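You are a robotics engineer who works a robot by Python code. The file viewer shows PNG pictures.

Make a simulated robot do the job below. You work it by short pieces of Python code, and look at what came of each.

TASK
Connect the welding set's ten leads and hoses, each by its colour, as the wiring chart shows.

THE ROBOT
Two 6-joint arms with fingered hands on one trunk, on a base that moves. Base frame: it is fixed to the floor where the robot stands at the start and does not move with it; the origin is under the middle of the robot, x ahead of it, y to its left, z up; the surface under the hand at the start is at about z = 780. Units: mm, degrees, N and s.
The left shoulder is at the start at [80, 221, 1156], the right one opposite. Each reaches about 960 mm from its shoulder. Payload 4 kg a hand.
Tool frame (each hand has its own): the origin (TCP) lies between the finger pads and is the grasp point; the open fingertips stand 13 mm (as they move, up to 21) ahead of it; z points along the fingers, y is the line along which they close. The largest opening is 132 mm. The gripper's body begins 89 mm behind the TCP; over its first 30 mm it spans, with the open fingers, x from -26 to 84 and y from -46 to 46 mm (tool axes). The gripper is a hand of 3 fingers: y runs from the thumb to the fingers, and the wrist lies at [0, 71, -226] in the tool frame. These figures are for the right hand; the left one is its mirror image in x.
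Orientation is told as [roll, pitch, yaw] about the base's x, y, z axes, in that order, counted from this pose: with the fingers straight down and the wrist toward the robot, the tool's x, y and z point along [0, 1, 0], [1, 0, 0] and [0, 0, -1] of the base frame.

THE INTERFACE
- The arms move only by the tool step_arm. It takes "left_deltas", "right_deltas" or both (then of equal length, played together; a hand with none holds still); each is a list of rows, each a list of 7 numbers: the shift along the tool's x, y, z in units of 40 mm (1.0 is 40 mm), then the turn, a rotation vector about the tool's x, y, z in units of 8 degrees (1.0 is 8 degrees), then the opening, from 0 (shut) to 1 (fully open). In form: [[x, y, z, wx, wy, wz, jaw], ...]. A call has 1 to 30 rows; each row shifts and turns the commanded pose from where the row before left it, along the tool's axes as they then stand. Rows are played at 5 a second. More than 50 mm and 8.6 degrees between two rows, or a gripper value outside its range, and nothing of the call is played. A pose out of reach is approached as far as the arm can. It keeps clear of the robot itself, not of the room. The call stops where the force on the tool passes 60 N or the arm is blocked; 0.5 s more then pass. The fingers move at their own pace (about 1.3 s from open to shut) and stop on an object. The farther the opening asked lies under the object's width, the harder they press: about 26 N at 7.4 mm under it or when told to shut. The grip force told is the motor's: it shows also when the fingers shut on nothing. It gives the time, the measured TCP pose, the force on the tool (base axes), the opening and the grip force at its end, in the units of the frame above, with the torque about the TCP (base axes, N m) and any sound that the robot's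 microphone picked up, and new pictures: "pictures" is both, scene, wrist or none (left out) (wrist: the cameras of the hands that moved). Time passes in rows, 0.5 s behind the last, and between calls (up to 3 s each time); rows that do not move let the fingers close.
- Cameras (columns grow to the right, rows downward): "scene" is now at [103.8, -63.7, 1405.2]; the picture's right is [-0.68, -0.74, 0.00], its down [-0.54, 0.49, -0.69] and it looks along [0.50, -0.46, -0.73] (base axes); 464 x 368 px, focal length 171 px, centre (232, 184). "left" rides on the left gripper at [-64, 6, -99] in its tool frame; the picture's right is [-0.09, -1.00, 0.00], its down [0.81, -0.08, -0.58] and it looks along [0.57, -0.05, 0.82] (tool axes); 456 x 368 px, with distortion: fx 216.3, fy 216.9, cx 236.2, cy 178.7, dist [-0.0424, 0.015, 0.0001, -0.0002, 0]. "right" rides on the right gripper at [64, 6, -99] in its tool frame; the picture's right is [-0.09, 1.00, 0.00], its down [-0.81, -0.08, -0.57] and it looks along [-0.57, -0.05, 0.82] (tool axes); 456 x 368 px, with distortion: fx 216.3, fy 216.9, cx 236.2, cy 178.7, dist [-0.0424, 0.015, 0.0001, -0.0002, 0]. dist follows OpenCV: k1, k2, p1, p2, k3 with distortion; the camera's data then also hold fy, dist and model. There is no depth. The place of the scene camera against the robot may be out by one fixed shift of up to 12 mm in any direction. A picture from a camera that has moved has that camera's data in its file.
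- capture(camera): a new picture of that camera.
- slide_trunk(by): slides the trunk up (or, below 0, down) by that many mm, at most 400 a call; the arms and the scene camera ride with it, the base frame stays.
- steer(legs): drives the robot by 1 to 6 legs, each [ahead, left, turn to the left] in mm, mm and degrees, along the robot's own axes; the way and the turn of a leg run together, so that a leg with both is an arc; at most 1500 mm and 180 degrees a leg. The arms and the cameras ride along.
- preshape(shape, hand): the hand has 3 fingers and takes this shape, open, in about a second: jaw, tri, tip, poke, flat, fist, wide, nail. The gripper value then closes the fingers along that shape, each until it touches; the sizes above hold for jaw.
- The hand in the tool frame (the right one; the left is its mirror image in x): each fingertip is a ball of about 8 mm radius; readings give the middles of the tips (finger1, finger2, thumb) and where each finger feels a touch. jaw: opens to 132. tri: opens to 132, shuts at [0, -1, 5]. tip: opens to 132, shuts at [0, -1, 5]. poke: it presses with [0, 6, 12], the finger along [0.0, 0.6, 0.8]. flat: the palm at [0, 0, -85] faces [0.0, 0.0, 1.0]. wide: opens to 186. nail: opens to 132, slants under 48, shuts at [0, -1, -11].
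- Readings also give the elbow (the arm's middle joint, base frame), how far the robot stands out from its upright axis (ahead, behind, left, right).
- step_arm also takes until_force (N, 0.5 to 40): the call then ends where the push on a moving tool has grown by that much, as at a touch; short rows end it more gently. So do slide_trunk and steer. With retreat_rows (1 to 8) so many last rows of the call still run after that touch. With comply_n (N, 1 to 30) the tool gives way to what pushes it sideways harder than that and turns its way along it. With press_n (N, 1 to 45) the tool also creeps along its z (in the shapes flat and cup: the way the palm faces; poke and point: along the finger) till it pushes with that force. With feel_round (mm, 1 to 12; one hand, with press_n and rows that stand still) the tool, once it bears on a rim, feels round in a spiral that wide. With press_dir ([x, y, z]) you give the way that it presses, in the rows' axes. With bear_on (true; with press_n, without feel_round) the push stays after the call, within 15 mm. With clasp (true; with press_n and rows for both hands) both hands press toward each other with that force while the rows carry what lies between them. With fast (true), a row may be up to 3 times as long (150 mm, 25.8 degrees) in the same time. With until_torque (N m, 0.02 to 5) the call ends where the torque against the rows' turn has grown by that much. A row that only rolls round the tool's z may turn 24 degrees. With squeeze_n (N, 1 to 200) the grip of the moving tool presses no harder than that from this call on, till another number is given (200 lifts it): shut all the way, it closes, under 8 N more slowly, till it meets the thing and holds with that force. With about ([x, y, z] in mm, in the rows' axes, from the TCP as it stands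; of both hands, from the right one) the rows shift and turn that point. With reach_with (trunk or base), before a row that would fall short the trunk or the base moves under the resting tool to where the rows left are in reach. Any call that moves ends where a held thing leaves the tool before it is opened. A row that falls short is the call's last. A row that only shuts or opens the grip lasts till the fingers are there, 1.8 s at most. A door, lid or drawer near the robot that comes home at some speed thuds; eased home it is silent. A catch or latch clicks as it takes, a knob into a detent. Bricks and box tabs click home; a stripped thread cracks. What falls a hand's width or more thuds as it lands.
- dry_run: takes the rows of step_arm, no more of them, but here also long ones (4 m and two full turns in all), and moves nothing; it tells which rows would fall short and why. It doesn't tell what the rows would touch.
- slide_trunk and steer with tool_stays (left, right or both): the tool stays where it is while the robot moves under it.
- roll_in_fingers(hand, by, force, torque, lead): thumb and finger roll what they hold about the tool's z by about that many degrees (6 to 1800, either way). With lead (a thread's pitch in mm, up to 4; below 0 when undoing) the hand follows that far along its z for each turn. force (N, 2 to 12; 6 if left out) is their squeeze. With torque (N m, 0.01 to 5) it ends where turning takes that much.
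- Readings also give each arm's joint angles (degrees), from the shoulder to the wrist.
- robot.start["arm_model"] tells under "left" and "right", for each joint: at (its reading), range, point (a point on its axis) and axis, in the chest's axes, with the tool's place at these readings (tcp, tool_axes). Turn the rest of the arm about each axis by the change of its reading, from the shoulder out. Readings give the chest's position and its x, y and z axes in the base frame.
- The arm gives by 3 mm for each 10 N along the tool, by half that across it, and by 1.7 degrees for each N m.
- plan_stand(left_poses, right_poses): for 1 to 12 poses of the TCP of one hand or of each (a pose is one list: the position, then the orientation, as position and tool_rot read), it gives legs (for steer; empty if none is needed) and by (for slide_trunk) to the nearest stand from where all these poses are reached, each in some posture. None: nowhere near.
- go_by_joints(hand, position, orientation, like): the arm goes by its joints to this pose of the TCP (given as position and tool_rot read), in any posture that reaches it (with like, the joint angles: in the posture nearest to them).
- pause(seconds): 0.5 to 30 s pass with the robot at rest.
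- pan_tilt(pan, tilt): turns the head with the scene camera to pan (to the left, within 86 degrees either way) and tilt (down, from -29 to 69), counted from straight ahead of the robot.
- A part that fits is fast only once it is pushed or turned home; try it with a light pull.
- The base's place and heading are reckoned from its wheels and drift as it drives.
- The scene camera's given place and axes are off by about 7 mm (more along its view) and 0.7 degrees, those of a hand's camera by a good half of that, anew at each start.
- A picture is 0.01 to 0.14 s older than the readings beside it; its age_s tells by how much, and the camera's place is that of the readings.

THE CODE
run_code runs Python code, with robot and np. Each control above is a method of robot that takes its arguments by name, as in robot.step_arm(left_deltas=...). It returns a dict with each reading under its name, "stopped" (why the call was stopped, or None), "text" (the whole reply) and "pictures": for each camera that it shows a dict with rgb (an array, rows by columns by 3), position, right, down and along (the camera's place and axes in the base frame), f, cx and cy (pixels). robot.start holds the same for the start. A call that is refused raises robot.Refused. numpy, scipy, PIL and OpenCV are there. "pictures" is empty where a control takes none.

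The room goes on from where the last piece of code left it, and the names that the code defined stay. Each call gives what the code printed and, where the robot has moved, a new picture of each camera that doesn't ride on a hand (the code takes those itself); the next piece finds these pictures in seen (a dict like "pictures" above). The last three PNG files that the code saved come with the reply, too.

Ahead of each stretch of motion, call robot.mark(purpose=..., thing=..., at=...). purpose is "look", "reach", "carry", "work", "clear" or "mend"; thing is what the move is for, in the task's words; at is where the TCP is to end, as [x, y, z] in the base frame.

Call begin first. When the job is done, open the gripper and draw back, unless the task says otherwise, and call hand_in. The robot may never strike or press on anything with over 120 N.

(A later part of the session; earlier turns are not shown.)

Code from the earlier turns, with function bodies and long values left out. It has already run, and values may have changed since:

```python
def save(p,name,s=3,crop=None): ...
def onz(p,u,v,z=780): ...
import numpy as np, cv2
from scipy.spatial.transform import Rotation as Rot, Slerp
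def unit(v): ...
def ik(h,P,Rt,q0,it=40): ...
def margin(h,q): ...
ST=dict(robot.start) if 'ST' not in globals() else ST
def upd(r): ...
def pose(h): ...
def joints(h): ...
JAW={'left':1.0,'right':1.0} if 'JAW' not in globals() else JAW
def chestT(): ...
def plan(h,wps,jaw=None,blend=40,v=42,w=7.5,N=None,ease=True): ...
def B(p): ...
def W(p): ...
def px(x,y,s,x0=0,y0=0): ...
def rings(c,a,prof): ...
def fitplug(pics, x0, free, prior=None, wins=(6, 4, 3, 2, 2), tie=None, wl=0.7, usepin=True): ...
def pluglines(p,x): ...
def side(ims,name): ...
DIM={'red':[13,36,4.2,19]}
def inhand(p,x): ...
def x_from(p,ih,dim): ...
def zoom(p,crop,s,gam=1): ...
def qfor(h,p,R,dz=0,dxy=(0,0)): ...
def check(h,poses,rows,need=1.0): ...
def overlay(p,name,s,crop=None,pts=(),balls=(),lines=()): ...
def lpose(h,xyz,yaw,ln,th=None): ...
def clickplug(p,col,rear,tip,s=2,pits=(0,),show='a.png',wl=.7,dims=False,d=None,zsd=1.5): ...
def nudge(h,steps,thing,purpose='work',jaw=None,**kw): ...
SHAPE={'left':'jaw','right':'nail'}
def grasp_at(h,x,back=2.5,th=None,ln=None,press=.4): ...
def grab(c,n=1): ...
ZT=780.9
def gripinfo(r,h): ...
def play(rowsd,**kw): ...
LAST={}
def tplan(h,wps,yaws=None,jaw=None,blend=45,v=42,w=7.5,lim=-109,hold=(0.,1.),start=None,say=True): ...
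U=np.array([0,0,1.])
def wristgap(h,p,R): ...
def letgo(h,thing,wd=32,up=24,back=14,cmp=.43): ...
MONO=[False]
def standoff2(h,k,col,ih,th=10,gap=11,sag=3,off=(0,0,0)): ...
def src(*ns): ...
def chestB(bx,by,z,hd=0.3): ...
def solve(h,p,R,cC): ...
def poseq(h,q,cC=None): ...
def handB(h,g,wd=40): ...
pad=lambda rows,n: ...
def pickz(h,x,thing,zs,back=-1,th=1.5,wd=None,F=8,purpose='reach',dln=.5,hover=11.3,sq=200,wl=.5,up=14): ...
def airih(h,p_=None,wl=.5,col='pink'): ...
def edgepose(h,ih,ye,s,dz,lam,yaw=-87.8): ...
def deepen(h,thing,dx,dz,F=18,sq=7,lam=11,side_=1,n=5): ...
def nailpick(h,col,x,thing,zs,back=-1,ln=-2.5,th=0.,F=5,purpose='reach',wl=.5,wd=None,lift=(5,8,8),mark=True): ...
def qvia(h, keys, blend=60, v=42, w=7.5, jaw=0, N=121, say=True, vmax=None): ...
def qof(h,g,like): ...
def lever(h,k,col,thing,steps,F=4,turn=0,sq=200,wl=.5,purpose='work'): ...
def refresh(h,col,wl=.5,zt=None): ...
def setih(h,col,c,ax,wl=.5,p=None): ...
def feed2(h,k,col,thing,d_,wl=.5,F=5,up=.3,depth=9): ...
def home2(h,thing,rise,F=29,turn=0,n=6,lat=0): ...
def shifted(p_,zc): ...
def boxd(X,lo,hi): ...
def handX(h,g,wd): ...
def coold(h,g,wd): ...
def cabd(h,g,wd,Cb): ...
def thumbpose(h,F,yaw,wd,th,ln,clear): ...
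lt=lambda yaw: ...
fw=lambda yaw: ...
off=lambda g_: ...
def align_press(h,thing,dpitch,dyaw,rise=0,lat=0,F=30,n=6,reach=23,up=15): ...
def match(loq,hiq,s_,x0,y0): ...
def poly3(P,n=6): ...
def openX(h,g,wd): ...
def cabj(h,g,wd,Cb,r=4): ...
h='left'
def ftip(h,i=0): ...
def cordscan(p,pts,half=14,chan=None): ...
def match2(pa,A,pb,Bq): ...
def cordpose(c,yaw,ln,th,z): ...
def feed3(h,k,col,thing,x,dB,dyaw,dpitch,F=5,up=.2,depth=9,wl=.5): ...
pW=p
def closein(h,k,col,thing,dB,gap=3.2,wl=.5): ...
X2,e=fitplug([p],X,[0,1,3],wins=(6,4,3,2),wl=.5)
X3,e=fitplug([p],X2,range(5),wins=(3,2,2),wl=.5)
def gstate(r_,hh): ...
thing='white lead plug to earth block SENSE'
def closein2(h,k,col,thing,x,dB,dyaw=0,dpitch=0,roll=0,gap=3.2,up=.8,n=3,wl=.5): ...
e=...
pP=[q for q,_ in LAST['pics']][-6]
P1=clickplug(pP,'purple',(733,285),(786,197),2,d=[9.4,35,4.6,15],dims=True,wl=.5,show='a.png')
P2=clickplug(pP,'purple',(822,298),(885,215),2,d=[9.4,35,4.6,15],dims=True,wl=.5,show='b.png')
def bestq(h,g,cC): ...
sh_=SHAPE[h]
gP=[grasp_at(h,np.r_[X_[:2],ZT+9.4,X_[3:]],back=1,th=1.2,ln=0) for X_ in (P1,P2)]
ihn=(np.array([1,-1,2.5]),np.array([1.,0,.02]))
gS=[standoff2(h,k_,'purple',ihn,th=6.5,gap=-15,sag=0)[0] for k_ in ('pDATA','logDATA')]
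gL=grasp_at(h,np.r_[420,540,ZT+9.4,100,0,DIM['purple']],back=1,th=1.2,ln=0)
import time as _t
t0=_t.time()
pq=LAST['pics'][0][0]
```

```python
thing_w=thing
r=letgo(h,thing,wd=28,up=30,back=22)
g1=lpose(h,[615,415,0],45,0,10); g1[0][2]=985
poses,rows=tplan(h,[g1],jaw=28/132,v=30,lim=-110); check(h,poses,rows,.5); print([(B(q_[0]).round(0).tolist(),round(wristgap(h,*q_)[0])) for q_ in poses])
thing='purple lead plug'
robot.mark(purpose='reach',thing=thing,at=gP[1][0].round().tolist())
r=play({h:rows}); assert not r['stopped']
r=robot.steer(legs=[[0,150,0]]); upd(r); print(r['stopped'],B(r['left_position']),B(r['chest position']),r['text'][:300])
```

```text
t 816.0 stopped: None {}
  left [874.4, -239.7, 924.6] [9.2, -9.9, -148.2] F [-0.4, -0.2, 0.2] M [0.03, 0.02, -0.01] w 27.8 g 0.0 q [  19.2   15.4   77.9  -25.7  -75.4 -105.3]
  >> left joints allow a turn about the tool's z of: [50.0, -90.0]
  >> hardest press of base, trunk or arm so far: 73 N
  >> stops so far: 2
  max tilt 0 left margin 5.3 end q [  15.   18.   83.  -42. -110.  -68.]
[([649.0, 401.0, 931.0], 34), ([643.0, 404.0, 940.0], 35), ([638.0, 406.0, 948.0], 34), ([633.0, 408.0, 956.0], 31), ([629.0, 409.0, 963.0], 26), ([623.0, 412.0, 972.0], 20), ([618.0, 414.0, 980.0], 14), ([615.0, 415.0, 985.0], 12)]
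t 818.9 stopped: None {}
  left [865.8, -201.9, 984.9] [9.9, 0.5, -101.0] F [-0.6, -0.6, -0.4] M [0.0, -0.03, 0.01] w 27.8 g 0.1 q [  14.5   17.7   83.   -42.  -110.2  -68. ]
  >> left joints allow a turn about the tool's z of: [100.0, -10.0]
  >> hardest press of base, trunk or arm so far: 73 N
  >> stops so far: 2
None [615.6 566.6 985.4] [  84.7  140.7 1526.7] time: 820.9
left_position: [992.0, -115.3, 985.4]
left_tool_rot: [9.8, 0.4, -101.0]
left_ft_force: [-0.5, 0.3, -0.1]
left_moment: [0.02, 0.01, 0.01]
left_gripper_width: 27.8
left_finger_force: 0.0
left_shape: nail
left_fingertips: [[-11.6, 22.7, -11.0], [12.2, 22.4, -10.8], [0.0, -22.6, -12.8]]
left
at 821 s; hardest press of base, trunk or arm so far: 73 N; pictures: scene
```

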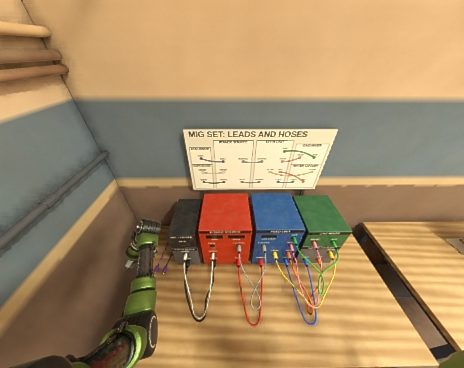

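```python
r=robot.slide_trunk(by=-120); upd(r); print(r['stopped'],B(r['left_position']),B(r['chest position']),B(r['right_position']))
r=robot.preshape(shape='jaw',hand=h); upd(r); SHAPE[h]='jaw'; JAW[h]=1
p=grab(h); save(p,'a.png',2)
gj=grasp_at(h,P2,back=1,th=1.2,ln=0); gh=(gj[0]+30*U,gj[1]); print(B(gh[0]),qfor(h,*gj),qfor(h,*gh))
poses,rows=tplan(h,[(W([625,580,850]),None),gh],jaw=30/132,v=30,w=8,lim=-110,yaws=131,blend=30); check(h,poses,rows,.5)
def blockd(g,wd):
    X,R_=openX(h,g,wd); lo=np.array([697,300,770]); hi=np.array([1000,474,1064]); return round(float((np.linalg.norm(np.maximum(np.maximum(lo-X,X-hi),0),axis=1)-R_).min()))
wds=np.maximum(30,132-20*np.arange(1,len(poses)+1))
print([(B(q_[0]).round(0).tolist(),blockd(q_,w_)) for q_,w_ in zip(poses,wds)]); d=robot.dry_run(left_deltas=rows); print(d['text'][:300])
print(B(onz(pP,*px(600,294,2),ZT)))
```

```text
None [615.9 564.4 865.6] [  84.5  138.1 1408. ] [ 240.6 -557.5  900.9]
[672.3 579.3 824.6] (18.4, array([ 29.,  43.,  29.,  32., -97.,  54.])) (11.1, array([  29.,   39.,   42.,   33., -104.,   59.]))
  max tilt 30 left margin 5.7 end q [  29.   39.   42.   33. -104.   59.]
[([617.0, 566.0, 864.0], 11), ([619.0, 569.0, 861.0], 20), ([620.0, 572.0, 858.0], 28), ([622.0, 574.0, 856.0], 35), ([625.0, 576.0, 853.0], 38), ([627.0, 577.0, 851.0], 43), ([630.0, 578.0, 848.0], 48), ([633.0, 579.0, 846.0], 52), ([636.0, 579.0, 844.0], 55), ([640.0, 579.0, 842.0], 47), ([643.0, 580.0, 840.0], 38), ([646.0, 580.0, 839.0], 30), ([650.0, 580.0, 837.0], 26), ([653.0, 580.0, 835.0], 26), ([656.0, 580.0, 833.0], 32), ([660.0, 579.0, 831.0], 43), ([663.0, 579.0, 830.0], 55), ([666.0, 579.0, 828.0], 54), ([670.0, 579.0, 826.0], 48), ([672.0, 579.0, 825.0], 45)]
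every row is in reach
left fingertips at the last pose, as now bent (base frame): [[1102.0, -129.0, 819.0], [1090.0, -108.0, 820.0], [971.0, -190.0, 820.0]]
[701.5 465.7 780.9]
at 824 s; hardest press of base, trunk or arm so far: 73 N; pictures: scene, a.png
```

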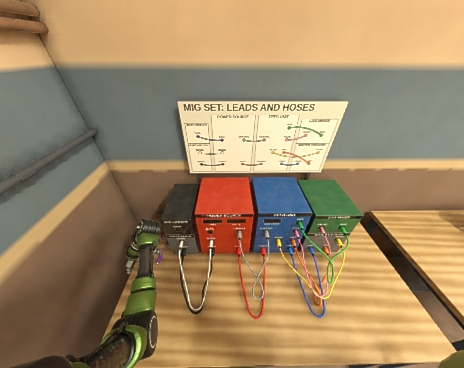

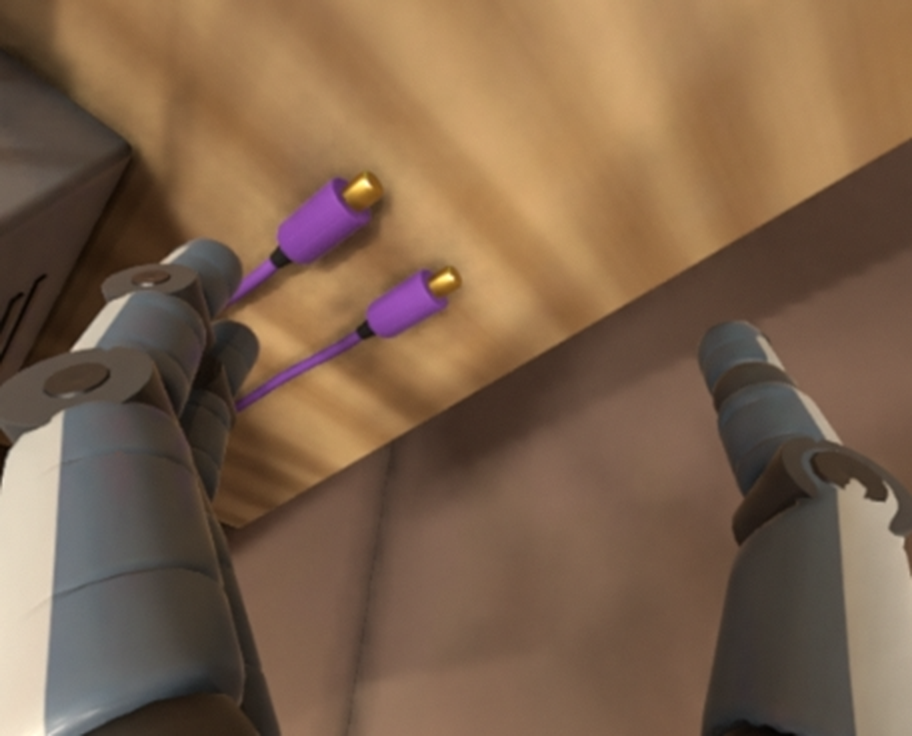

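```python
P1n=clickplug(p,'purple',(290,248),(377,182),2,wl=.5,show='t1.png'); P2n=clickplug(p,'purple',(375,322),(457,274),2,wl=.5,show='t2.png')
print('corner',B(onz(p,*px(132,148,2),ZT)),'left edge',B(onz(p,*px(240,526,2),ZT)),B(onz(p,*px(908,140,2),ZT)))
for X_ in (P1n,P2n): X_[2]=ZT+9.5
P2n,e=fitplug([p],P2n,[0,1,3],wins=(3,2),wl=.5,usepin=False); print(P2n,e)
gj=grasp_at(h,P2n,back=.5,th=1.2,ln=0); gh=(gj[0]+24*U,gj[1])
poses,rows=tplan(h,[(W([630,580,852]),None),gh],jaw=29/132,v=30,w=8,lim=-111,yaws=131,blend=30); check(h,poses,rows,.5)
low=[round(float((lambda X,R_:(X[:,2]-R_).min())(*openX(h,q_,w_)))) for q_,w_ in zip(poses,wds)]; print(low,min(blockd(q_,w_) for q_,w_ in zip(poses,wds)))
assert min(low)>802
robot.mark(purpose='reach',thing=thing,at=gj[0].round().tolist())
r=play({h:rows}); assert not r['stopped']; p=grab(h); X2,e=fitplug([p],P2n,[0,1,3],wins=(8,6,4,3,2),wl=.5); print(X2,e); X3,e=fitplug([p],X2,range(5),wins=(3,2,2),wl=.5); print(X3,e); gripinfo(r,h)
side([overlay(p,None,2),overlay(p,None,6,(170,80,310,220),lines=pluglines(p,X2))],'a.png')
```

```text
Traceback (most recent call last):
  File "code426", line 1, in <module>
    P1n=clickplug(p,'purple',(290,248),(377,182),2,wl=.5,show='t1.png'); P2n=clickplug(p,'purple',(375,322),(457,274),2,wl=.5,show='t2.png')
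  File "code52", line 8, in clickplug
    x,e=fitplug([p],x0,[0,1,3],wins=(6,4,3,2),wl=wl)
        ~~~~~~~^^^^^^^^^^^^^^^^^^^^^^^^^^^^^^^^^^^^^
TypeError: loop of ufunc does not support argument 0 of type module which has no callable cos method
at 824 s; hardest press of base, trunk or arm so far: 73 N; pictures: none, as the robot has not moved
```

```python
import types,dis
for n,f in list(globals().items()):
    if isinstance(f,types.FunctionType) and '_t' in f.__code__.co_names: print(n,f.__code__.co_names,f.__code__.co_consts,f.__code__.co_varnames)
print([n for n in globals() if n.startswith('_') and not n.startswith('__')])
print([np.array(L).shape for L in LAST['pics'][0][1]])
```

```text
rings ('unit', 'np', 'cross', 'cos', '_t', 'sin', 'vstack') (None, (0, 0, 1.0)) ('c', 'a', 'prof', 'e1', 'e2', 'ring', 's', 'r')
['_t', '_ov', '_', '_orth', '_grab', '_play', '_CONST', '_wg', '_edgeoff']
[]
at 824 s; hardest press of base, trunk or arm so far: 73 N; pictures: none, as the robot has not moved
```

```python
print([i.opname+' '+str(i.argrepr) for i in dis.get_instructions(rings) if i.opname in('BUILD_SLICE','BINARY_SUBSCR','LOAD_CONST','BINARY_SLICE')])
_t=np.linspace(0,2*np.pi,32,endpoint=False)[:,None]
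pq,Lq=LAST['pics'][0]; print(len(Lq),[np.array(L).shape for L in LAST['pics'][1][1]],[np.array(L).shape for L in pluglines(pq,LAST['xo'])])
xt,e=fitplug([pP],np.r_[667.3,529.2,790.3,176.6,0,9.5,34.6,4.7,12.8],[0,1,3,5,6],wins=(3,2,2),wl=.5,usepin=False); print(xt,e)
pq=[q for q,_ in LAST['pics']][1]; MONO[0]=True; xt,e=fitplug([pq],LAST['xo'],range(4),wins=(6,5,3,2,2),prior={2:.25},wl=.5); print(xt,e,LAST['xo']); MONO[0]=False
```

```text
['LOAD_CONST (0, 0, 1.0)', 'LOAD_CONST None', 'LOAD_CONST None', 'BUILD_SLICE ', 'LOAD_CONST None', 'BINARY_SUBSCR ', 'LOAD_CONST None', 'LOAD_CONST None', 'BUILD_SLICE ', 'LOAD_CONST None', 'BINARY_SUBSCR ']

Python died in this piece (out of memory, or a crash in a library). The names are as they were before it; the robot is as its last call left it.
at 824 s; hardest press of base, trunk or arm so far: 73 N; pictures: none, as the robot has not moved
```

```python
_t=np.linspace(0,2*np.pi,32,endpoint=False)
print([np.array(L).shape for L in LAST['pics'][1][1]],[np.array(L).shape for L in pluglines(LAST['pics'][1][0],LAST['xo'])])
xt,e=fitplug([pP],np.r_[667.3,529.2,790.3,176.6,0,9.5,34.6,4.7,12.8],[0,1,3,5,6],wins=(3,2,2),wl=.5,usepin=False); print(xt,e)
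pq=LAST['pics'][1][0]; MONO[0]=True; xt,e=fitplug([pq],LAST['xo'],range(4),wins=(6,5,3,2,2),prior={2:.25},wl=.5); print(xt,e,LAST['xo']); MONO[0]=False
print(SHAPE,JAW,B(pose(h)[0]),B(chestT()[0]))
```

```text
[(53, 3), (55, 3)] [(38, 3), (39, 3)]
[667.2 529.2 790.3 175.7   0.    9.6  34.4   4.7  12.8] 0.10179090890264135
[344.6 505.2 788.  120.    0.    7.   34.7   1.9  15.8] 0.12262725442072336 [344.5 505.3 788.  120.    0.    7.   34.7   1.9  15.8]
{'left': 'jaw', 'right': 'nail'} {'left': 1, 'right': 0.22727272727272727} [616.  564.5 865.5] [  84.5  138.1 1408. ]
at 824 s; hardest press of base, trunk or arm so far: 73 N; pictures: none, as the robot has not moved
```

```python
_t=np.linspace(0,2*np.pi,48,endpoint=False)
p=grab(h)
P1n=clickplug(p,'purple',(290,248),(377,182),2,wl=.5,show=None); P2n=clickplug(p,'purple',(375,322),(457,274),2,wl=.5,show=None)
print('corner',B(onz(p,*px(132,148,2),ZT)),'left edge',B(onz(p,*px(240,526,2),ZT)),B(onz(p,*px(908,140,2),ZT)))
for X_ in (P1n,P2n): X_[2]=ZT+9.5
P2n,e=fitplug([p],P2n,[0,1,3],wins=(3,2),wl=.5,usepin=False); print(P2n,e); assert np.linalg.norm(P2n[:2]-P2[:2])<10
gj=grasp_at(h,P2n,back=.5,th=1.2,ln=0); gh=(gj[0]+24*U,gj[1])
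poses,rows=tplan(h,[(W([630,580,852]),None),gh],jaw=29/132,v=30,w=8,lim=-111,yaws=131,blend=30); check(h,poses,rows,.5)
wds=np.maximum(30,132-20*np.arange(1,len(poses)+1))
low=[round(float((lambda X,R_:(X[:,2]-R_).min())(*openX(h,q_,w_)))) for q_,w_ in zip(poses,wds)]; print(low,min(blockd(q_,w_) for q_,w_ in zip(poses,wds)))
assert min(low)>802
robot.mark(purpose='reach',thing=thing,at=gj[0].round().tolist())
r=play({h:rows}); assert not r['stopped']; p=grab(h); X2,e=fitplug([p],P2n,[0,1,3],wins=(8,6,4,3,2),wl=.5); print(X2,e); X3,e=fitplug([p],X2,range(5),wins=(3,2,2),wl=.5); print(X3,e); gripinfo(r,h)
side([overlay(p,None,2),overlay(p,None,6,(170,80,310,220),lines=pluglines(p,X2))],'a.png')
```

```text
purple [665.8 528.3 790.5 173.9   0.    9.5  34.5   4.7  12.8] err 0.32 click length 49.1
purple [673.1 578.4 790.2 174.5   0.    9.5  34.5   4.7  12.8] err 0.28 click length 48.4
corner [701.8 464.3 780.9] left edge [977.6 661.8 780.9] [476.5 648.1 780.9]
[670.3 578.5 790.4 175.5   0.    9.5  34.5   4.7  12.8] 0.12135957795760649
  max tilt 28 left margin 4.0 end q [  29.   39.   41.   33. -103.   58.]
[850, 846, 841, 838, 836, 832, 828, 825, 822, 820, 817, 815, 814, 813, 812, 812, 811, 810, 807, 805] 8
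t 828.3 stopped: None {}
  left [1031.4, -154.2, 818.0] [1.3, 0.0, 29.6] F [0.5, 0.8, 0.5] M [-0.01, -0.03, -0.03] w 28.1 g 0.1 q [  28.8   38.1   43.    33.  -104.3   58.4]
  >> left joints allow a turn about the tool's z of: [40.0, -110.0]
  >> hardest press of base, trunk or arm so far: 73 N
  >> stops so far: 2
[671.8 576.1 790.4 175.4   0.    9.5  34.5   4.7  12.8] 0.35175547485172864
[672.6 576.  790.5 174.8   6.1   9.5  34.5   4.7  12.8] 0.31200576895848786
  t 828.3 width 28.1 tips [[-12.0, 23.2, 5.0], [12.9, 23.2, 5.1], [0.6, -22.3, 4.0]] touch None F [-0.4  0.9  0.5] M [ 2. -3. -3.]
at 828 s; hardest press of base, trunk or arm so far: 73 N; pictures: scene, a.png
```

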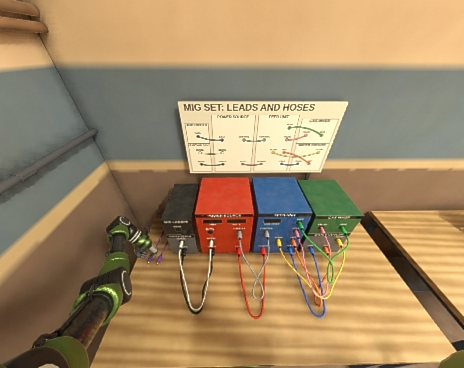

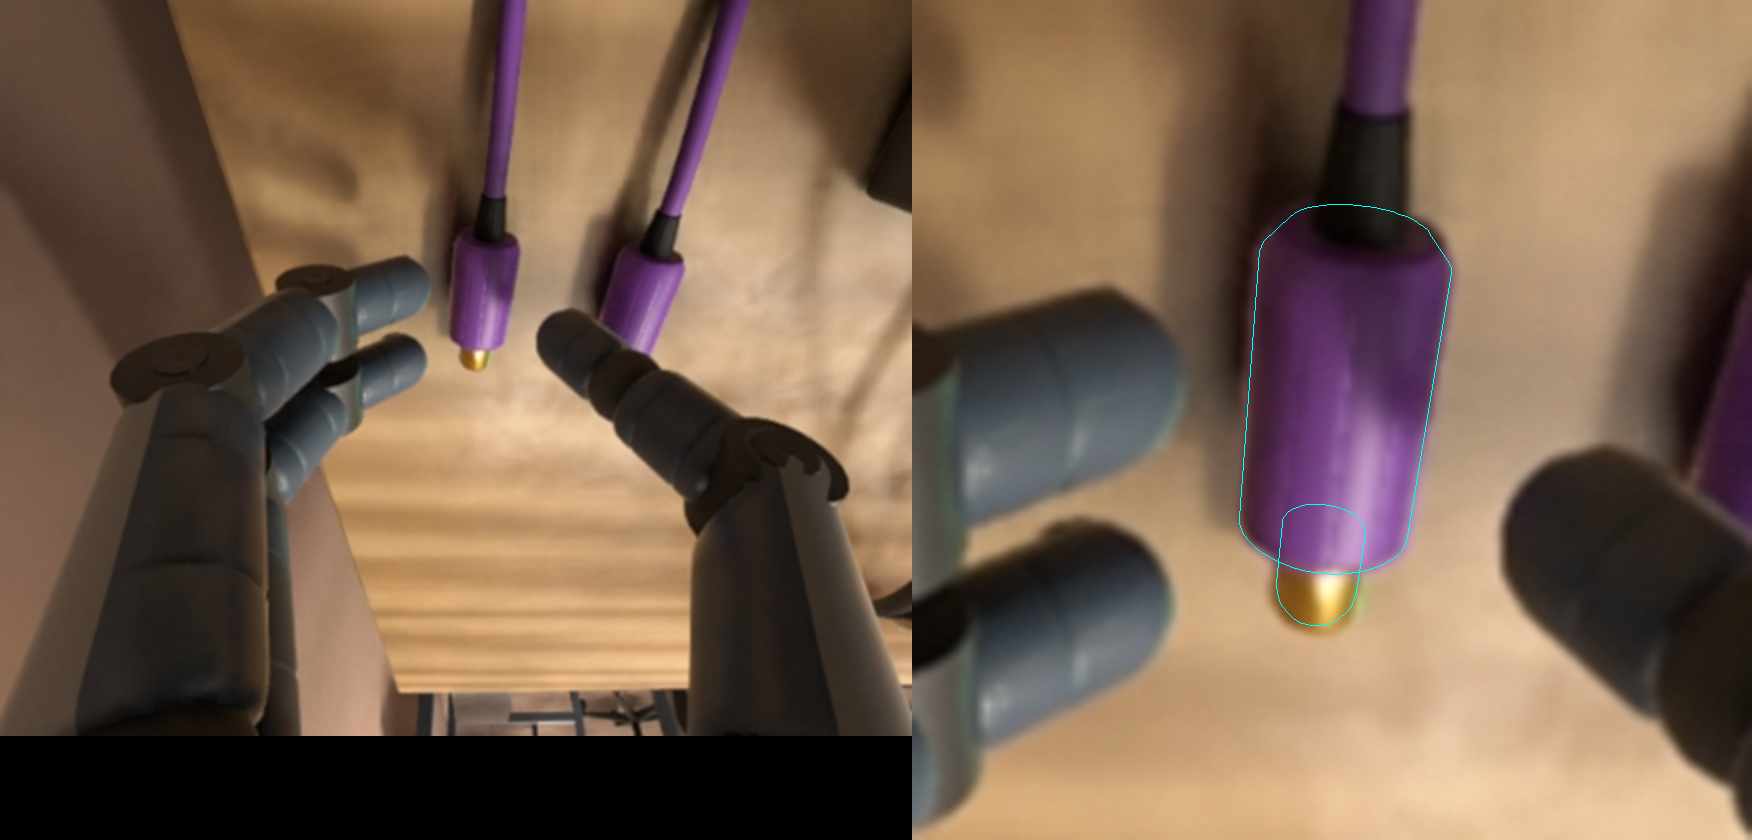

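```python
xt=X2.copy()
for it in range(2): xt[2]=ZT+xt[5]; xt,e=fitplug([p],xt,[0,1,3,5,6,7,8],wins=(3,2,2),wl=.3); print(xt,e)
DIM['purple']=[9.6,34.6,5.0,13.4]; X2=xt.copy(); X2[5:]=DIM['purple']; X2[2]=ZT+9.6; X2,e=fitplug([p],X2,[0,1,3],wins=(3,2),wl=.3); print(X2,e)
r,ih=nailpick(h,'purple',X2,thing,zs=ZT-1.5,back=.6,th=1.2,ln=0,F=5,wd=29,wl=.3); print([ftip(h,i) for i in range(3)],gstate(r,h))
p=LAST['pics'][-1][0]; side([overlay(p,None,2),overlay(p,None,6,(170,100,310,240),lines=LAST['pics'][-1][1])],'a.png')
```

```text
[672.3 576.  790.4 175.4   0.    9.4  35.6   2.8  14.6] 0.1670495894286768
[672.2 576.  790.3 175.5   0.    9.4  35.6   2.7  14.7] 0.19554523585680245
[671.8 576.2 790.5 175.3   0.    9.6  34.6   5.   13.4] 0.27050540472724616
left margin 13.8 end q [ 28.  43.  30.  32. -97.  54.]
t 829.5 stopped: None {}
  left [1032.3, -156.0, 795.2] [1.2, 0.0, 29.4] F [-0.5, 1.3, 2.2] M [-0.02, 0.03, -0.02] w 28.2 g 0.0 q [ 28.6  41.   33.4  32.3 -98.4  54.8]
  >> left_touch: [[-16.8, 21.6, 13.8], -, [-5.3, -25.7, 14.8]]
  >> left joints allow a turn about the tool's z of: [10.0, -110.0]
  >> hardest press of base, trunk or arm so far: 73 N
  >> stops so far: 2
  before [671.9 577.3 795.2] aim [672.3 576.2 794.3] [-0.  -1.3  4.6]
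t 831.1 stopped: None {}
  left [1032.5, -157.1, 794.5] [1.0, 0.2, 29.5] F [-1.0, -1.0, 7.0] M [-0.12, 0.1, 0.0] w 15.4 g 23.1 q [ 28.6  41.5  32.3  32.4 -98.   54.4]
  >> left_mean force: [-1.04, 0.45, 4.56]
  >> left_touch: [[-12.8, 11.0, 6.2], [10.8, 7.7, 5.5], [-3.0, -17.8, 11.8]]
  >> right_mean force: [-0.08, 0.1, -0.16]
  >> left joints allow a turn about the tool's z of: [10.0, -110.0]
  >> hardest press of base, trunk or arm so far: 73 N
  >> stops so far: 2
  t 831.1 width 15.4 tips [[-12.0, 16.3, 4.8], [12.0, 14.7, 5.8], [-0.4, -19.2, 4.4]] touch [[-12.8, 11.0, 6.2], [10.8, 7.7, 5.5], [-3.0, -17.8, 11.8]] F [ 0.3 -1.4  7. ] M [-15.  -4.   0.]
  bench [672.9 576.8 794.5]
  gripped [674.4 573.9 793.4 177.2   0. ] err 0.22 [-2.2 -2.3  0.9] [99.9 -3.   1.9]
  bias [4.9 2. ]
[array([685.5, 591.7, 789.4]), array([661.4, 592. , 788.8]), array([671.2, 557.2, 790.1])] w 15.4 g -1 tipz [4.8 5.8 4.4] dz [ 1.4 -0.3  7.4] dx [-0.8 -1.2 -2.6] Fz 7.0 z 794
at 831 s; hardest press of base, trunk or arm so far: 73 N; pictures: scene, a.png
```

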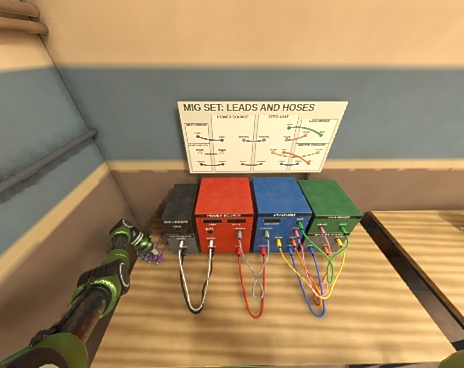

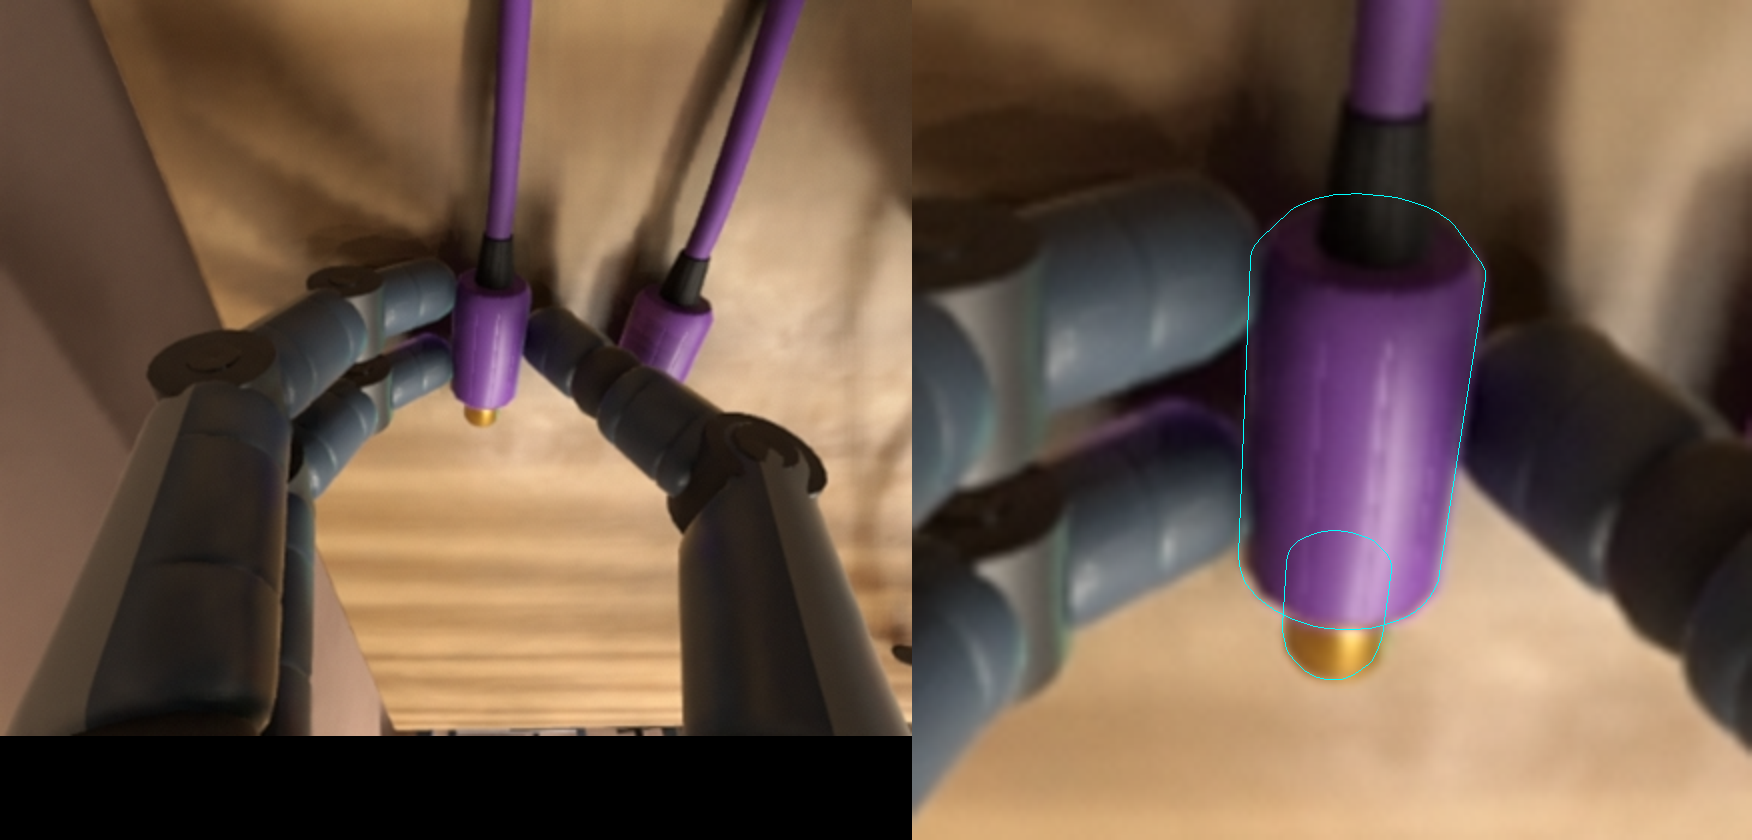

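```python
thing='purple lead plug to power source DATA'
r=nudge(h,[(0,0,2.5),(0,0,3),(-1,0,4),(-3,0,5)],thing,purpose='carry',jaw=0); print(r['stopped'],gstate(r,h)); p=grab(h,2)
for dims in ([9.6,34.6,5.0,13.4],[9.9,35.7,5.2,13.4]):
    x0=x_from(p,(np.array([-.5,-1.,2.8]),unit(np.array([1,0,.02]))),dims); xf,e=fitplug([p],x0,range(5),wins=(4,3,2,2),wl=.3); print(dims,inhand(p,xf),e)
xf2,e=fitplug([p],x0,[0,1,3,4,5,6],wins=(4,3,2,2),wl=.3,usepin=False); print(xf2,inhand(p,xf2),e)
side([overlay(p,None,8,(200,115,280,230),lines=pluglines(p,xf)),zoom(p,(200,115,280,230),8,.6)],'a.png')
```

```text
t 833.0 stopped: None {}
  left [1030.6, -151.7, 807.6] [1.1, 0.0, 29.5] F [-0.1, 0.2, 0.2] M [0.02, 0.02, -0.02] w 17.5 g 25.9 q [  28.8   38.2   40.7   32.6 -102.4   57. ]
  >> left_touch: [[-12.2, 9.7, 3.9], [11.4, 8.9, 4.0], [0.4, -10.5, 3.7]]
  >> left joints allow a turn about the tool's z of: [30.0, -110.0]
  >> hardest press of base, trunk or arm so far: 73 N
  >> stops so far: 2
  went [-5.   1.9 13.2] F [-0.2  0.   0.2] M [-0.5  2.8 -2. ]
None w 17.5 g -1 tipz [5.1 5.4 3.1] dz [-1.2 -1.4  0.6] dx [-0.5  0.   0.5] Fz 0.2 z 808
[9.6, 34.6, 5.0, 13.4] (array([ 0. , -1.8,  3.2]), array([ 1. , -0. , -0.1])) 0.2051297469115714
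[9.9, 35.7, 5.2, 13.4] (array([ 2.2, -2.2,  6.6]), array([ 1. , -0. , -0.1])) 0.18652206864607557
[666.7 575.6 804.4 178.3  -3.8   9.5  37.3   5.2  13.4] (array([ 0.4, -1.8,  2.8]), array([ 1. , -0. ,  0.1])) 0.07941257350564324
at 833 s; hardest press of base, trunk or arm so far: 73 N; pictures: scene, a.png
```

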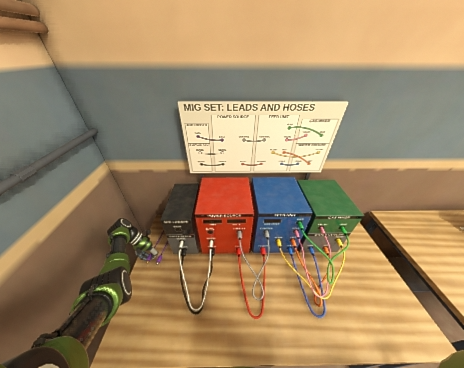

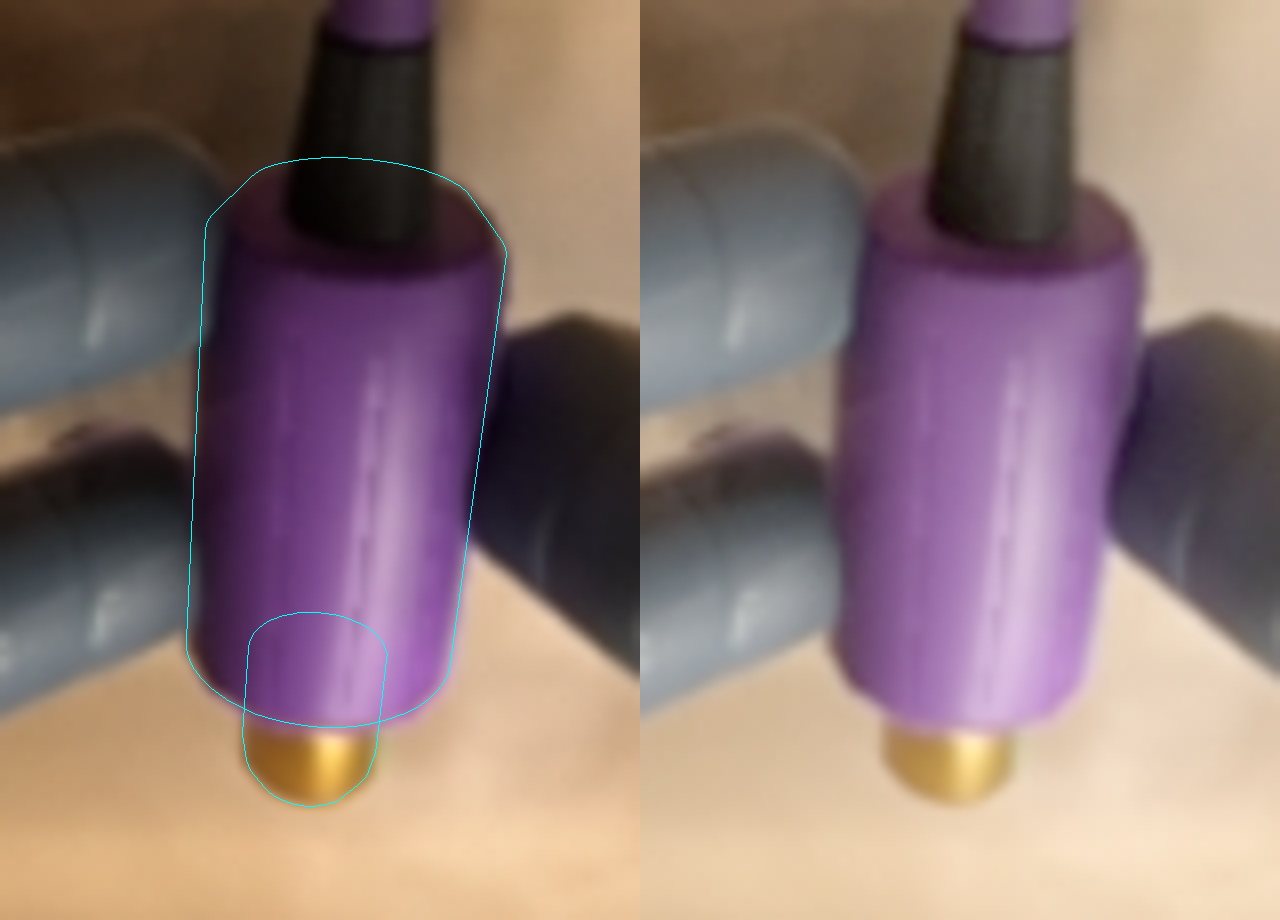

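```python
pg=LAST['pics'][-1][0]; xg=LAST['xo'].copy(); xg[2]=ZT+9.6; xg[4]=0; xg[:2]=[672.3,574]
for it in range(3): xg[2]=ZT+xg[5]; xg,e=fitplug([pg],xg,[0,1,3,5,6],wins=(4,3,2,2),wl=.3,usepin=False); print(xg,e,inhand(pg,xg)[0])
outs=[]
for pl in (12.5,13.5,14.5):
    xx=xg.copy(); xx[7]=5.0; xx[8]=pl; outs.append(overlay(pg,None,10,(218,165,262,222),lines=pluglines(pg,xx)))
outs.append(overlay(pg,None,5,(205,115,280,225),lines=pluglines(pg,xg)))
side(outs,'a.png')
```

```text
[672.7 573.7 790.5 177.3   0.    9.8  35.2   5.   13.4] 0.27443108224168117 [-0.6 -2.7  3.9]
[672.8 573.7 790.7 177.3   0.    9.8  35.2   5.   13.4] 0.2754691489925017 [-0.7 -2.7  3.7]
[672.8 573.7 790.7 177.3   0.    9.8  35.2   5.   13.4] 0.2749213176076423 [-0.7 -2.7  3.7]
at 833 s; hardest press of base, trunk or arm so far: 73 N; pictures: a.png
```

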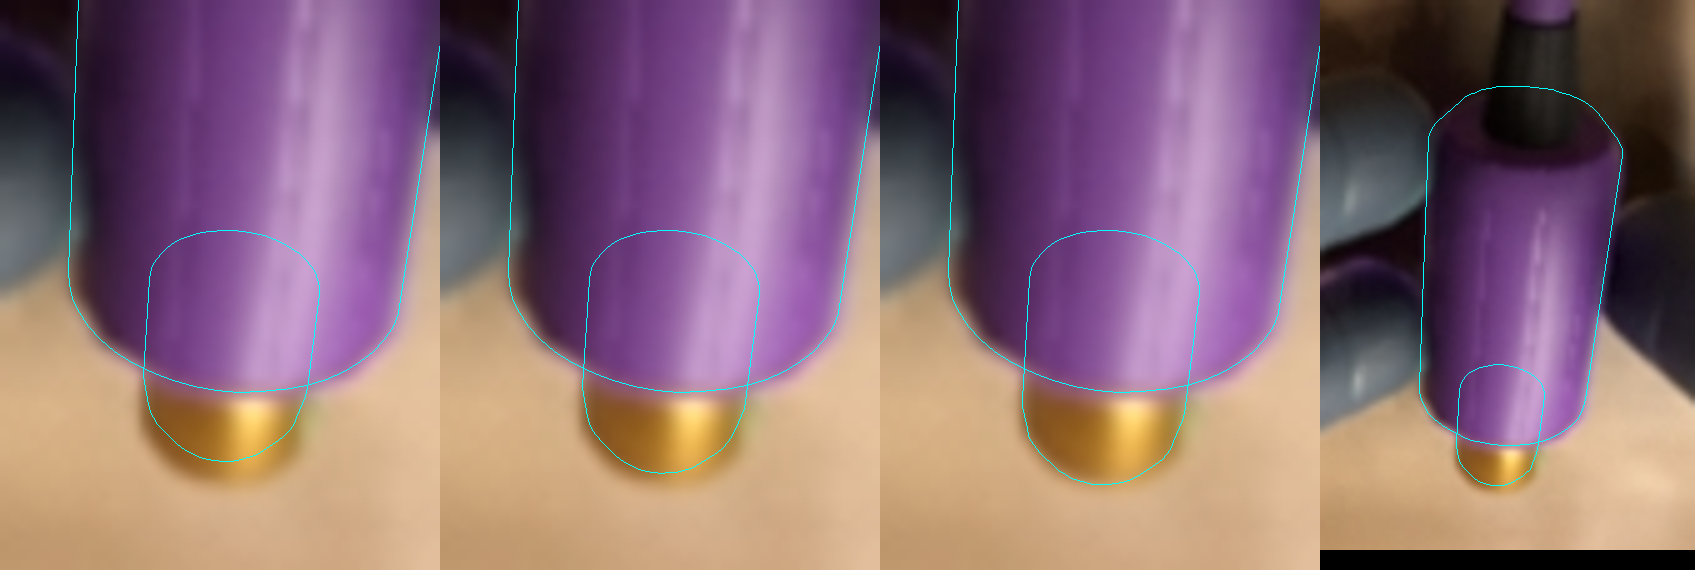

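```python
DIM['purple']=[9.7,35.4,5.3,14.2]
LAST['pics']=LAST['pics'][-1:]; ih=setih(h,'purple',(-.5,-1.8,3.2),(1,-.02,.02),wl=.3)
def tilted(pB,yaw,lim=-109,th=1.,dz=0):
    p_=W(pB); R=lpose(h,[0,0,0],yaw,0,th)[1]; c,C=chestT(); c=c+dz*U; sh=c+C@np.array([76,221,0]); d_=unit((p_+R@np.array([0,71,-226])-sh)*[1,1,0]); ax=np.cross(d_,[0,0,1.]); q=joints(h)
    for l in range(0,80,2):
        Rl=Rot.from_rotvec(ax*np.radians(l)).as_matrix()@R; q,ok=ik(h,C.T@(p_-c),C.T@Rl,q)
        if ok and q[4]>=lim: break
    print('  tilt',l,q.round(),ok); return p_,Rl
g1=tilted([490,578,850],168)
poses,rows=tplan(h,[(W([620,578,835]),None),g1],jaw=0,v=26,w=7,lim=-110,blend=40); check(h,poses,rows,.5)
print([round(float((lambda X,R_:(X[:,2]-R_).min())(*openX(h,q_,18)))) for q_ in poses]); d=robot.dry_run(left_deltas=rows); print(d['text'][:120])
robot.mark(purpose='carry',thing=thing,at=W([668,246,981]).round().tolist())
r=play({h:rows}); print(r['stopped'],gstate(r,h)); p=grab(h); sc=grab('scene'); side([overlay(p,None,2),zoom(sc,(70,200,250,368),5,.8)],'a.png')
```

```text
bias [4.6 1.5]
  in hand [ 0.3 -1.9  3.3] [100.   -3.1   0. ] 0.25
  tilt 28 [  39.   -6.  110.   24. -108.   40.] True
  max tilt 4 left margin 5.8 end q [  39.   -6.  110.   24. -108.   40.]
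[800, 812, 818, 822, 825, 827, 829, 831, 832]
every row is in reach
left fingertips at the last pose, as now bent (base frame): [[950.0, -10.0, 855.0], [942.0, 11.0, 
t 835.3 stopped: None {}
  left [930.5, -5.6, 850.1] [-17.3, -21.6, 25.1] F [-0.1, -0.1, -0.7] M [0.06, 0.03, -0.01] w 17.5 g 26.1 q [  39.2   -6.2  110.3   24.1 -108.4   39.4]
  >> left_touch: [[-12.2, 10.3, 4.0], [11.1, 9.0, 3.5], [-0.6, -10.0, 3.3]]
  >> left joints allow a turn about the tool's z of: [20.0, -120.0]
  >> hardest press of base, trunk or arm so far: 73 N
  >> stops so far: 2
None w 17.5 g -1 tipz [5.1 5.4 3.1] dz [-1.1 -1.9  0.2] dx [-0.5 -0.3 -0.5] Fz -0.7 z 850
at 835 s; hardest press of base, trunk or arm so far: 73 N; pictures: scene, a.png
```

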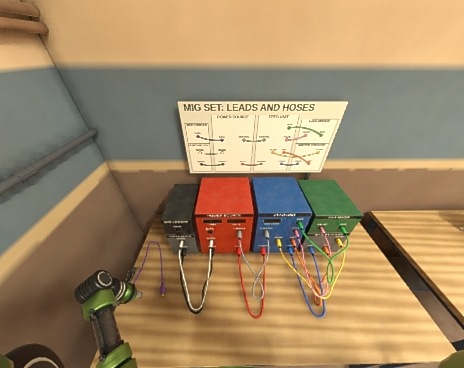

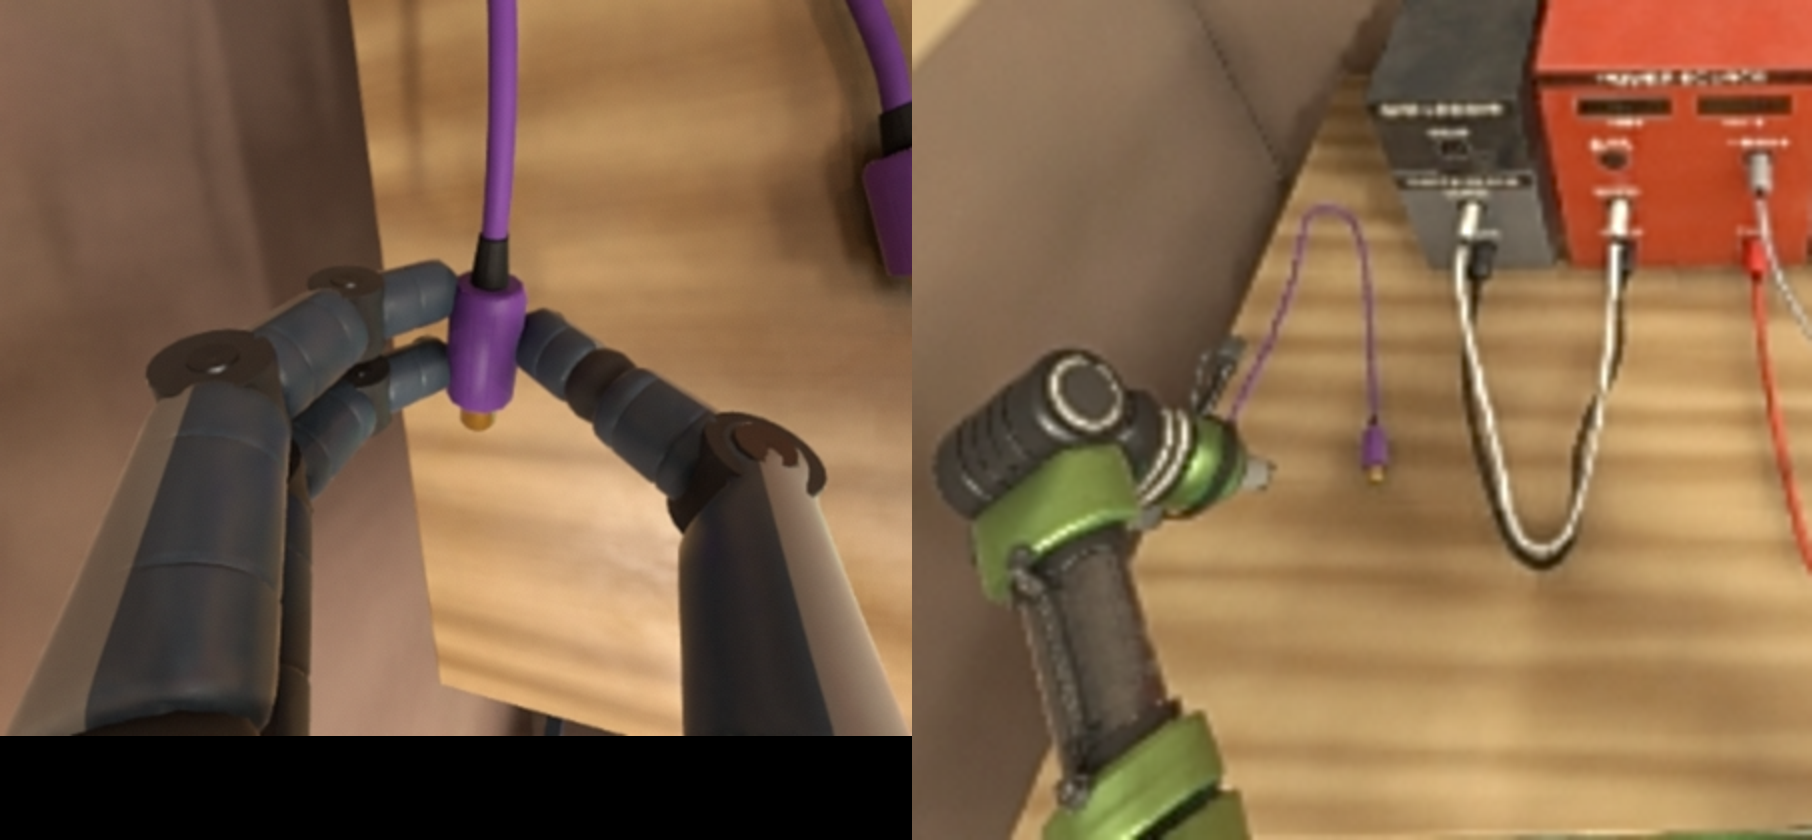

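```python
def scB(x,y,z,s=5,x0=70,y0=200): return B(onz(sc,*px(x-912,y,s,x0,y0),z)).round()
print('P1',scB(1374,425,790),scB(1376,482,790),'U',scB(1328,207,785),'white U',scB(1541,551,830),'black',scB(1541,565,790))
r=robot.slide_trunk(by=165); upd(r); print(r['stopped'],B(r['left_position']),B(r['chest position']),gstate(r,h))
p=grab(h); sc=grab('scene'); side([overlay(p,None,2),zoom(sc,(70,200,250,368),5,.8)],'a.png')
```

```text
P1 [537. 470. 790.] [489. 452. 790.] U [772. 604. 785.] white U [429. 286. 830.] black [430. 291. 790.]
None [ 490.6  578.  1016. ] [  83.5  137.6 1571.2] w 17.5 g -1 tipz [5.1 5.4 3.1] dz [-0.6 -0.5  1.2] dx [ 0.6 -0.7  0.5] Fz 0.5 z 1016
at 838 s; hardest press of base, trunk or arm so far: 73 N; pictures: scene, a.png
```

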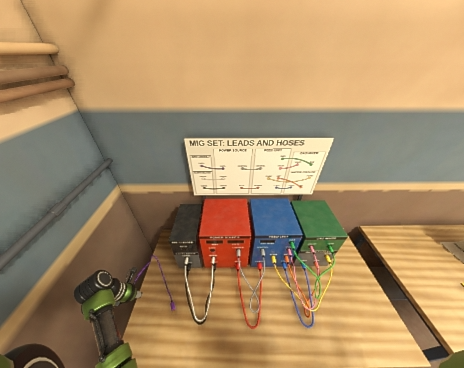

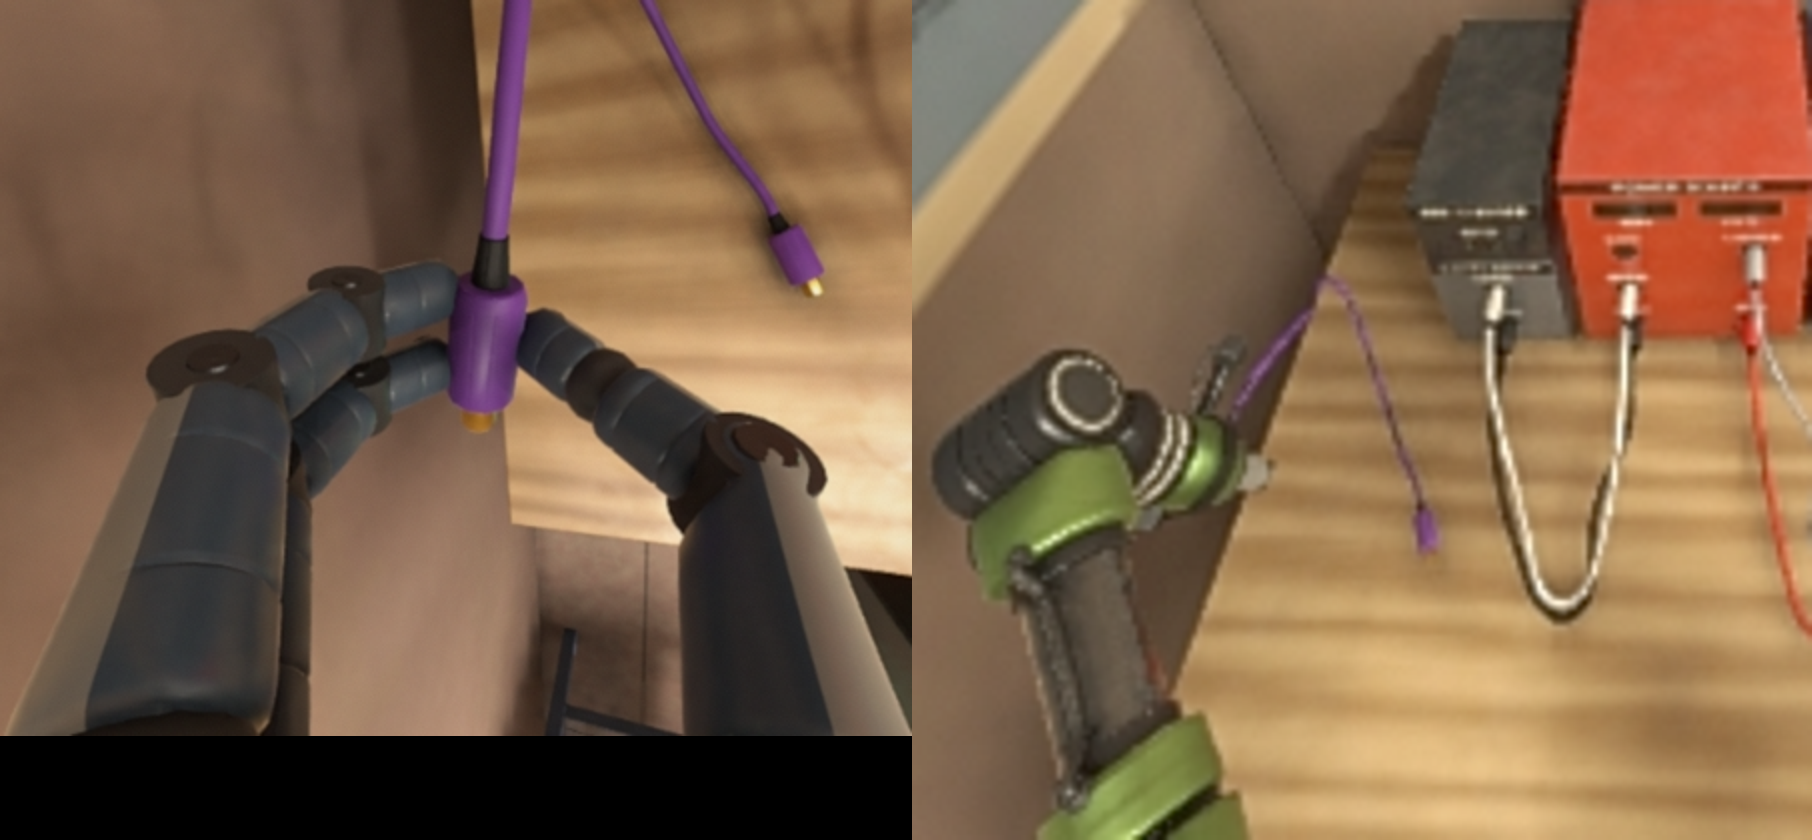

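```python
Pa=scB(1424,510,792); print('P1 rear',Pa,'front',scB(1428,552,790)); print([(z,scB(1330,277,z).tolist(),round(np.linalg.norm(scB(1330,277,z)-Pa)),round(np.linalg.norm(scB(1330,277,z)-B(pose(h)[0])))) for z in (850,880,910,940)])
gA=tilted([465,585,1085],152); gB=tilted([520,585,1090],116)
poses,rows=plan(h,[gA,gB],jaw=0,v=24,w=6.5,blend=30); check(h,poses,rows,.5); d=robot.dry_run(left_deltas=rows); print(d['text'][:120],len(rows))
print([B(q_[0]+q_[1]@np.array([0,71,-226])).round().tolist() for q_ in poses])
```

```text
P1 rear [516. 450. 792.] front [480. 436. 790.]
[(850, [739.0, 617.0, 850.0], 285, 302), (880, [723.0, 602.0, 880.0], 271, 271), (910, [707.0, 588.0, 910.0], 264, 242), (940, [690.0, 573.0, 940.0], 259, 214)]
  tilt 42 [  39.  -14.  127.   14. -109.   22.] True
  tilt 46 [  30.   -8.  122.   -4. -107.   -4.] True
left margin 6.0 end q [  30.   -8.  122.   -4. -107.   -4.]
every row is in reach
left fingertips at the last pose, as now bent (base frame): [[961.0, -43.0, 1097.0], [972.0, -22.0 10
[[413.0, 568.0, 1253.0], [399.0, 556.0, 1270.0], [386.0, 545.0, 1284.0], [382.0, 536.0, 1291.0], [388.0, 533.0, 1296.0], [396.0, 530.0, 1298.0], [407.0, 526.0, 1298.0], [416.0, 523.0, 1298.0], [424.0, 520.0, 1298.0], [427.0, 519.0, 1298.0]]
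at 838 s; hardest press of base, trunk or arm so far: 73 N; pictures: scene
```

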